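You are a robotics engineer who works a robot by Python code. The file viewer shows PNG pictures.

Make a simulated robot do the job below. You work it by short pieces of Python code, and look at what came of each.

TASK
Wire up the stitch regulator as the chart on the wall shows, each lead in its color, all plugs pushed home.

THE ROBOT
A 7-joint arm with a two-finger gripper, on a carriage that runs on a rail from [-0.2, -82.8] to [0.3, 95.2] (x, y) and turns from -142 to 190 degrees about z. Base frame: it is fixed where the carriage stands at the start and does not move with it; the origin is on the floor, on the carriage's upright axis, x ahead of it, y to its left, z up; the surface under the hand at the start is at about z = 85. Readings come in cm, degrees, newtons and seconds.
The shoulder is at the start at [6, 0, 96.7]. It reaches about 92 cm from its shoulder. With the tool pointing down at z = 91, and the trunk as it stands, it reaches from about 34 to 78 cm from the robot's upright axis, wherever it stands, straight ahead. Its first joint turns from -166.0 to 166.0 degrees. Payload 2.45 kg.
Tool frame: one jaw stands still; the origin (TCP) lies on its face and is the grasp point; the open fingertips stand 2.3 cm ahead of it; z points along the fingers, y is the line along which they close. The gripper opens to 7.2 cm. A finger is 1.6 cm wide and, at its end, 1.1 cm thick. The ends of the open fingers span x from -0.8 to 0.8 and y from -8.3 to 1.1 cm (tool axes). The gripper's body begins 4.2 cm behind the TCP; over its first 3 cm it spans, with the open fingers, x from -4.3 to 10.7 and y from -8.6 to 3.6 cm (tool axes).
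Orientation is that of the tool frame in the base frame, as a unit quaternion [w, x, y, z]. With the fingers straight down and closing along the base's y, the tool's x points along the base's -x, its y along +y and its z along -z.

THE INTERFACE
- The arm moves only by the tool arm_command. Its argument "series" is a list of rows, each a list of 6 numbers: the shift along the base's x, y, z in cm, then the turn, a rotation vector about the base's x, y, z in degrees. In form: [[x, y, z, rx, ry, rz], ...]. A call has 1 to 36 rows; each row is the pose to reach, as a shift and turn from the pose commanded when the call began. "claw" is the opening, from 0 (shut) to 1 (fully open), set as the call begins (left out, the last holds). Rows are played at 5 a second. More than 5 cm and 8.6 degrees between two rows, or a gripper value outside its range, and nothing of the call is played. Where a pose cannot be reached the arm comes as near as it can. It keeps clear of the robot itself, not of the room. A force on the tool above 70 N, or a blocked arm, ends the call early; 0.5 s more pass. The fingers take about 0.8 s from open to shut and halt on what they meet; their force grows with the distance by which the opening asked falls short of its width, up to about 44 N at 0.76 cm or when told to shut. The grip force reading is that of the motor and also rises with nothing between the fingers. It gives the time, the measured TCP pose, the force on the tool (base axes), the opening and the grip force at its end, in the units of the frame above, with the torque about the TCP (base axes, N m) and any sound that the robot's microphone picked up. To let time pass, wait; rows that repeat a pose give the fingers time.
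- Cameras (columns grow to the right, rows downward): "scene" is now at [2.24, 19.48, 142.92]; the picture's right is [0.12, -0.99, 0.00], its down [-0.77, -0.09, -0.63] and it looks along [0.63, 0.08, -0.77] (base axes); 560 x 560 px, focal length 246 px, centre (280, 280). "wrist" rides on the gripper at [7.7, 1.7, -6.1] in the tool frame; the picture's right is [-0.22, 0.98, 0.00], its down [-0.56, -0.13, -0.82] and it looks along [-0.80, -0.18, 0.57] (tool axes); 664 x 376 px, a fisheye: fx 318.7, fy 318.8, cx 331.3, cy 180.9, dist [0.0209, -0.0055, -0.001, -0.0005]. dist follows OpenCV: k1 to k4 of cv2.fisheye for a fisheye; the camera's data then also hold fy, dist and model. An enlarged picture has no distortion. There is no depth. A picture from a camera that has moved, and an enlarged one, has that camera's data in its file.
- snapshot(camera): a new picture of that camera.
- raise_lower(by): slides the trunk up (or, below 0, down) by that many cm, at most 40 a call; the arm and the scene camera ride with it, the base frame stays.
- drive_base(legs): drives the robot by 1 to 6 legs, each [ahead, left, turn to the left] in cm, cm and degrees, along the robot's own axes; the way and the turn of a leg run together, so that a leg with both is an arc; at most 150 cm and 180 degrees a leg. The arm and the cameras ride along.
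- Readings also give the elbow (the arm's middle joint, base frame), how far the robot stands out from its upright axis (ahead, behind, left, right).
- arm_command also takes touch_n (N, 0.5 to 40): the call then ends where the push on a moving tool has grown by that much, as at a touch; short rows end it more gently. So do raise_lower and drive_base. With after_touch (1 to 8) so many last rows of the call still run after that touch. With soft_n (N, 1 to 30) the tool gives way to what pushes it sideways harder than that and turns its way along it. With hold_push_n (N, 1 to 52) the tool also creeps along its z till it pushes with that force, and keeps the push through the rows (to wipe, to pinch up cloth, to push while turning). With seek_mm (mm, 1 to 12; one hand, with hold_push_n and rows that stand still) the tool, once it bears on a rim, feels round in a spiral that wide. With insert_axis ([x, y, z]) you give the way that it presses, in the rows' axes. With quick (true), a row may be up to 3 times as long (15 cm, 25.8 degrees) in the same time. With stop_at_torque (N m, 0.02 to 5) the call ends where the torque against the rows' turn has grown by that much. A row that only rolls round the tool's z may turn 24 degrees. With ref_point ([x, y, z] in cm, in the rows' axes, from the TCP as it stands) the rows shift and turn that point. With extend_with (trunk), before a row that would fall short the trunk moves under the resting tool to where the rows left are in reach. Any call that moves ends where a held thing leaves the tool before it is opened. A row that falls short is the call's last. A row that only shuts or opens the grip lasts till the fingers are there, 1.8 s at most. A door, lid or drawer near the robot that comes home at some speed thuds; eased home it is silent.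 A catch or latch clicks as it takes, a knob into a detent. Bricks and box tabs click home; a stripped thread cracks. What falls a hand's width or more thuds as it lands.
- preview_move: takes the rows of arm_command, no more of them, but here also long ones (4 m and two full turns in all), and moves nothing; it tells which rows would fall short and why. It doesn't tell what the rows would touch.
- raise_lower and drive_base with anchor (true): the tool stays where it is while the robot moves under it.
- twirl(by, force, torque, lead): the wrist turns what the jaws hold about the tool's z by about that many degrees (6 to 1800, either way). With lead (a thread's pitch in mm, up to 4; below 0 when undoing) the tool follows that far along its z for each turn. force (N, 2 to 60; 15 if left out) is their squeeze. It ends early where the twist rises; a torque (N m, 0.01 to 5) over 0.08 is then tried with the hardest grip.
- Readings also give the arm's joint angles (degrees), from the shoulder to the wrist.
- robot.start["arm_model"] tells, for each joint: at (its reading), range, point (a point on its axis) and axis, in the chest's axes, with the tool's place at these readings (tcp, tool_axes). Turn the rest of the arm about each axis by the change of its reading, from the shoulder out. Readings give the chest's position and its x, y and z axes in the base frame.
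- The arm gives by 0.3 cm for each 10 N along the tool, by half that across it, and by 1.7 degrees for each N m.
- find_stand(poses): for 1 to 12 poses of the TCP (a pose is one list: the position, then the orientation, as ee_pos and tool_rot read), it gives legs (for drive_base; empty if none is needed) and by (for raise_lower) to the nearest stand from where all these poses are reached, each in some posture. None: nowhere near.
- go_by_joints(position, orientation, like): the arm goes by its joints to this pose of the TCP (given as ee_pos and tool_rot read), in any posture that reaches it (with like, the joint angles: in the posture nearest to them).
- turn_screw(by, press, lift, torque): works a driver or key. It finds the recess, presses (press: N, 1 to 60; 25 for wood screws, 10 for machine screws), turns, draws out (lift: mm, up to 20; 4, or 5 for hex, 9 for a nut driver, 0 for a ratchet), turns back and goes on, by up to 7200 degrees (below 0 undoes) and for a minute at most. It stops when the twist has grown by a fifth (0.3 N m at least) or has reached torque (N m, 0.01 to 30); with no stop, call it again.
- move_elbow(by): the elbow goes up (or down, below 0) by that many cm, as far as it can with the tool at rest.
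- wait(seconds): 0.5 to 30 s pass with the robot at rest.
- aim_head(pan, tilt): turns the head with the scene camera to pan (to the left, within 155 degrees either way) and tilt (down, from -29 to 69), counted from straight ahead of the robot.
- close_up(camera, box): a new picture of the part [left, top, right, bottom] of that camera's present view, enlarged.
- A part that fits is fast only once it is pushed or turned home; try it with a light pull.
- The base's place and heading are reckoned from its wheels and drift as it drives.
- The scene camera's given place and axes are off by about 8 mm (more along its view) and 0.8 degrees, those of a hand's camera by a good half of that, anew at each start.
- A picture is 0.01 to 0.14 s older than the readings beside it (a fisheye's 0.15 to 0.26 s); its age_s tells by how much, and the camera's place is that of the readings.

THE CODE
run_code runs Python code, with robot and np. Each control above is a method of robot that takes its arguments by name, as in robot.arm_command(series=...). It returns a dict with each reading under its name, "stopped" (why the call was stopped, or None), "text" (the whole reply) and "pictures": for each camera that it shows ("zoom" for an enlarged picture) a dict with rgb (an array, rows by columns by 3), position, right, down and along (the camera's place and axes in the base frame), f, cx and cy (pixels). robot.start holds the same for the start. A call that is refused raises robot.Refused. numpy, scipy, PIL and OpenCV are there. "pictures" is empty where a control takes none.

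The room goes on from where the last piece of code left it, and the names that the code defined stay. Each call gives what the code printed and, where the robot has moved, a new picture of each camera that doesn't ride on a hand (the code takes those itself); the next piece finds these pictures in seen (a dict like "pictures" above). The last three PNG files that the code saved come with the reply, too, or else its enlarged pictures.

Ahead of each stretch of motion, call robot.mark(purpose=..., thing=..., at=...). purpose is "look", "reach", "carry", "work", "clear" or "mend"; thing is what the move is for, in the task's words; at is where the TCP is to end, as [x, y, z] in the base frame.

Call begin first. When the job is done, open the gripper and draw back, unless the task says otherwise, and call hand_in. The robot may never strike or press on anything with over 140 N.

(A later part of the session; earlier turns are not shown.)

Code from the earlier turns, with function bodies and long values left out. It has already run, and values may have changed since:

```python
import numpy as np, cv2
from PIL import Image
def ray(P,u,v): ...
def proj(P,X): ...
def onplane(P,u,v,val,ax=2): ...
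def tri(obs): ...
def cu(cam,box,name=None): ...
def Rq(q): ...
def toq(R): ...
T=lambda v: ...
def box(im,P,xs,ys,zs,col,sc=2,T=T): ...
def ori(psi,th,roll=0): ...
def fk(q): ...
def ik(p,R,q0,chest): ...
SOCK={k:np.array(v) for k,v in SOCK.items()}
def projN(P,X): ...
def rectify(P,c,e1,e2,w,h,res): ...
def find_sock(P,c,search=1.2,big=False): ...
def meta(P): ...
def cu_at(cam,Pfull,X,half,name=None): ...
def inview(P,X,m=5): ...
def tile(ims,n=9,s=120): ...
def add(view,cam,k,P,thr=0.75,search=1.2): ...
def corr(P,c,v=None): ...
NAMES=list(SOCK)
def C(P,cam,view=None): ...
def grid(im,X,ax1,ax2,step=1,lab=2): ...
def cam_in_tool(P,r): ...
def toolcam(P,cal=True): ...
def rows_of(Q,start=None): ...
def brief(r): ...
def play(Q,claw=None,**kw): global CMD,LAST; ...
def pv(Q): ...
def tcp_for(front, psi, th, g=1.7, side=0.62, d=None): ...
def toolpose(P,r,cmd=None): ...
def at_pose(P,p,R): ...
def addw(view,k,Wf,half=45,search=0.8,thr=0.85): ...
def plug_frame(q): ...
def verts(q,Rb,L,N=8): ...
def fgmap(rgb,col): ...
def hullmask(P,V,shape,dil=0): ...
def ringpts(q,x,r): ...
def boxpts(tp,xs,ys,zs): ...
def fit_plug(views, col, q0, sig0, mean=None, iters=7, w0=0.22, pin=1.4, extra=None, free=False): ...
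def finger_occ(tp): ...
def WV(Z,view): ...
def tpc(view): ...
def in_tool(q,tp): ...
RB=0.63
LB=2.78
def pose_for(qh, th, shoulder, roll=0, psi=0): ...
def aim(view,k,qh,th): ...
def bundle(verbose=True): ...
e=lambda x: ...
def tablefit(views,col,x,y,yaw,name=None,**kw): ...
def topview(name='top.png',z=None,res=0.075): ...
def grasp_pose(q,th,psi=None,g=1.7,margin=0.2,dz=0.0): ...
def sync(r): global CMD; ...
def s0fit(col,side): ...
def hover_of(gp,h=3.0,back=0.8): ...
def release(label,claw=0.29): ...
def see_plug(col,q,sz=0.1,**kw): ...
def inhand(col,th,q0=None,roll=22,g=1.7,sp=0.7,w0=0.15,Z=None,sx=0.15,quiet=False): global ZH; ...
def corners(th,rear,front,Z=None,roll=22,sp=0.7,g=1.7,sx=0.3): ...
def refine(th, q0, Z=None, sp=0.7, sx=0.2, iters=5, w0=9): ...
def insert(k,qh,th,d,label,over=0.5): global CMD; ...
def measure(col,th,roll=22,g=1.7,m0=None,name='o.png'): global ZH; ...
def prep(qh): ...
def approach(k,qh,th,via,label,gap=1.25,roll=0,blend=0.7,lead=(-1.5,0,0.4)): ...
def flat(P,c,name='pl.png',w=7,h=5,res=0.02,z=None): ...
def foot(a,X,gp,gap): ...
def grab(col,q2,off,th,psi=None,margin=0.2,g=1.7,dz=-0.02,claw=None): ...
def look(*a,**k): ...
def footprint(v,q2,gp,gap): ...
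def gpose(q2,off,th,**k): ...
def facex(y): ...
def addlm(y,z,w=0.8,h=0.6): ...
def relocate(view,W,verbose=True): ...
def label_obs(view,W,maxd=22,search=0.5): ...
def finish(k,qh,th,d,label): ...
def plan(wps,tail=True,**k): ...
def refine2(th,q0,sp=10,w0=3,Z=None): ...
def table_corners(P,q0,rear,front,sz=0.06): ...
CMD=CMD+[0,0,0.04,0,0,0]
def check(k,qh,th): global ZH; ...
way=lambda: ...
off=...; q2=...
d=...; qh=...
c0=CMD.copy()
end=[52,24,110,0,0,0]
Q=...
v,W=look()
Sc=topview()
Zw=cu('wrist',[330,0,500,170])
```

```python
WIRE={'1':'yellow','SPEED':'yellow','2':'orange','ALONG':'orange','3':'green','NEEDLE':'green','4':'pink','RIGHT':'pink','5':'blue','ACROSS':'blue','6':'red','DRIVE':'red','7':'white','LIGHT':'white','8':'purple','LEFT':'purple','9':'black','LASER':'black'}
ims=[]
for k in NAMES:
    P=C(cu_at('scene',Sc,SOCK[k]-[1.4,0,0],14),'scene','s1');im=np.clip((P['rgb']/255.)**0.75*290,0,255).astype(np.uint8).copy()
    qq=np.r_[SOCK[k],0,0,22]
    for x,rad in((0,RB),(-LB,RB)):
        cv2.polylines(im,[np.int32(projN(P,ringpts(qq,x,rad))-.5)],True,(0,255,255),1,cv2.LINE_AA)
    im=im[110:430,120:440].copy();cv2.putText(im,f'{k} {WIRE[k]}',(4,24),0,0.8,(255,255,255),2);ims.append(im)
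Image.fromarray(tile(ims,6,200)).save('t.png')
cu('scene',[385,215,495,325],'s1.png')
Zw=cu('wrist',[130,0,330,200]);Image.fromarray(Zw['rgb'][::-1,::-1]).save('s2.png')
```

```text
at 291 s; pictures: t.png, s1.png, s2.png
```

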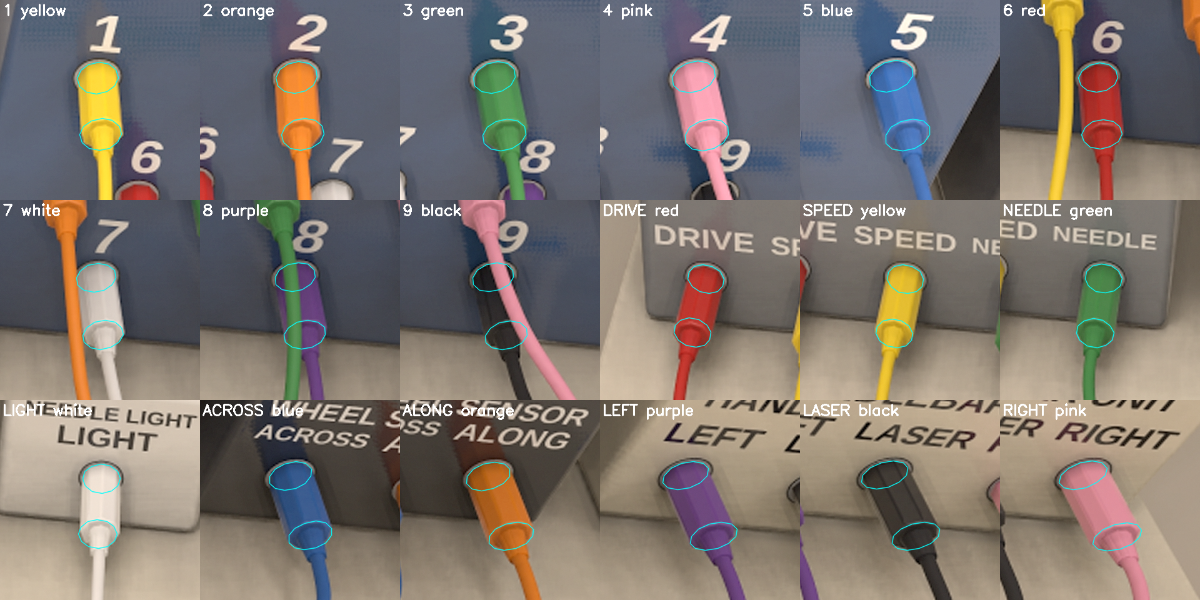

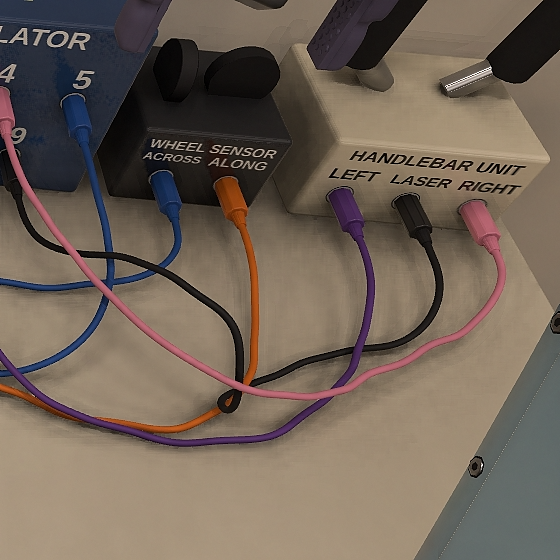

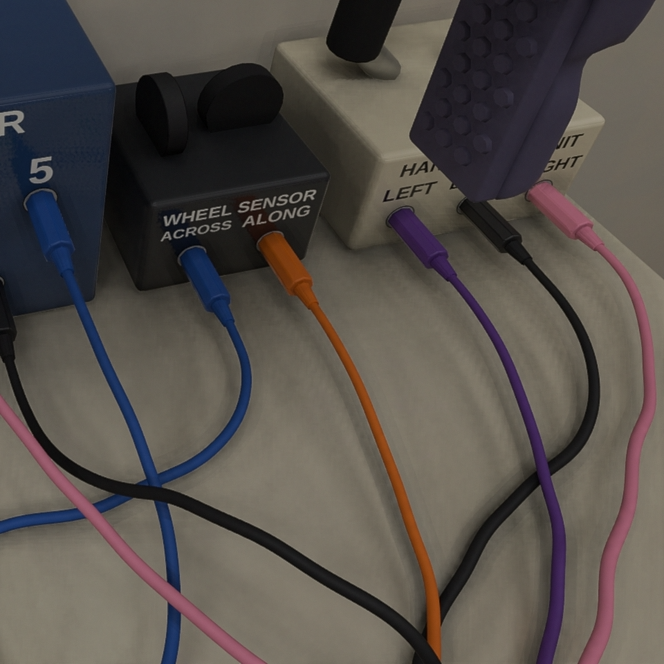

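Request:
hand_in()

```text
Handed in.
```

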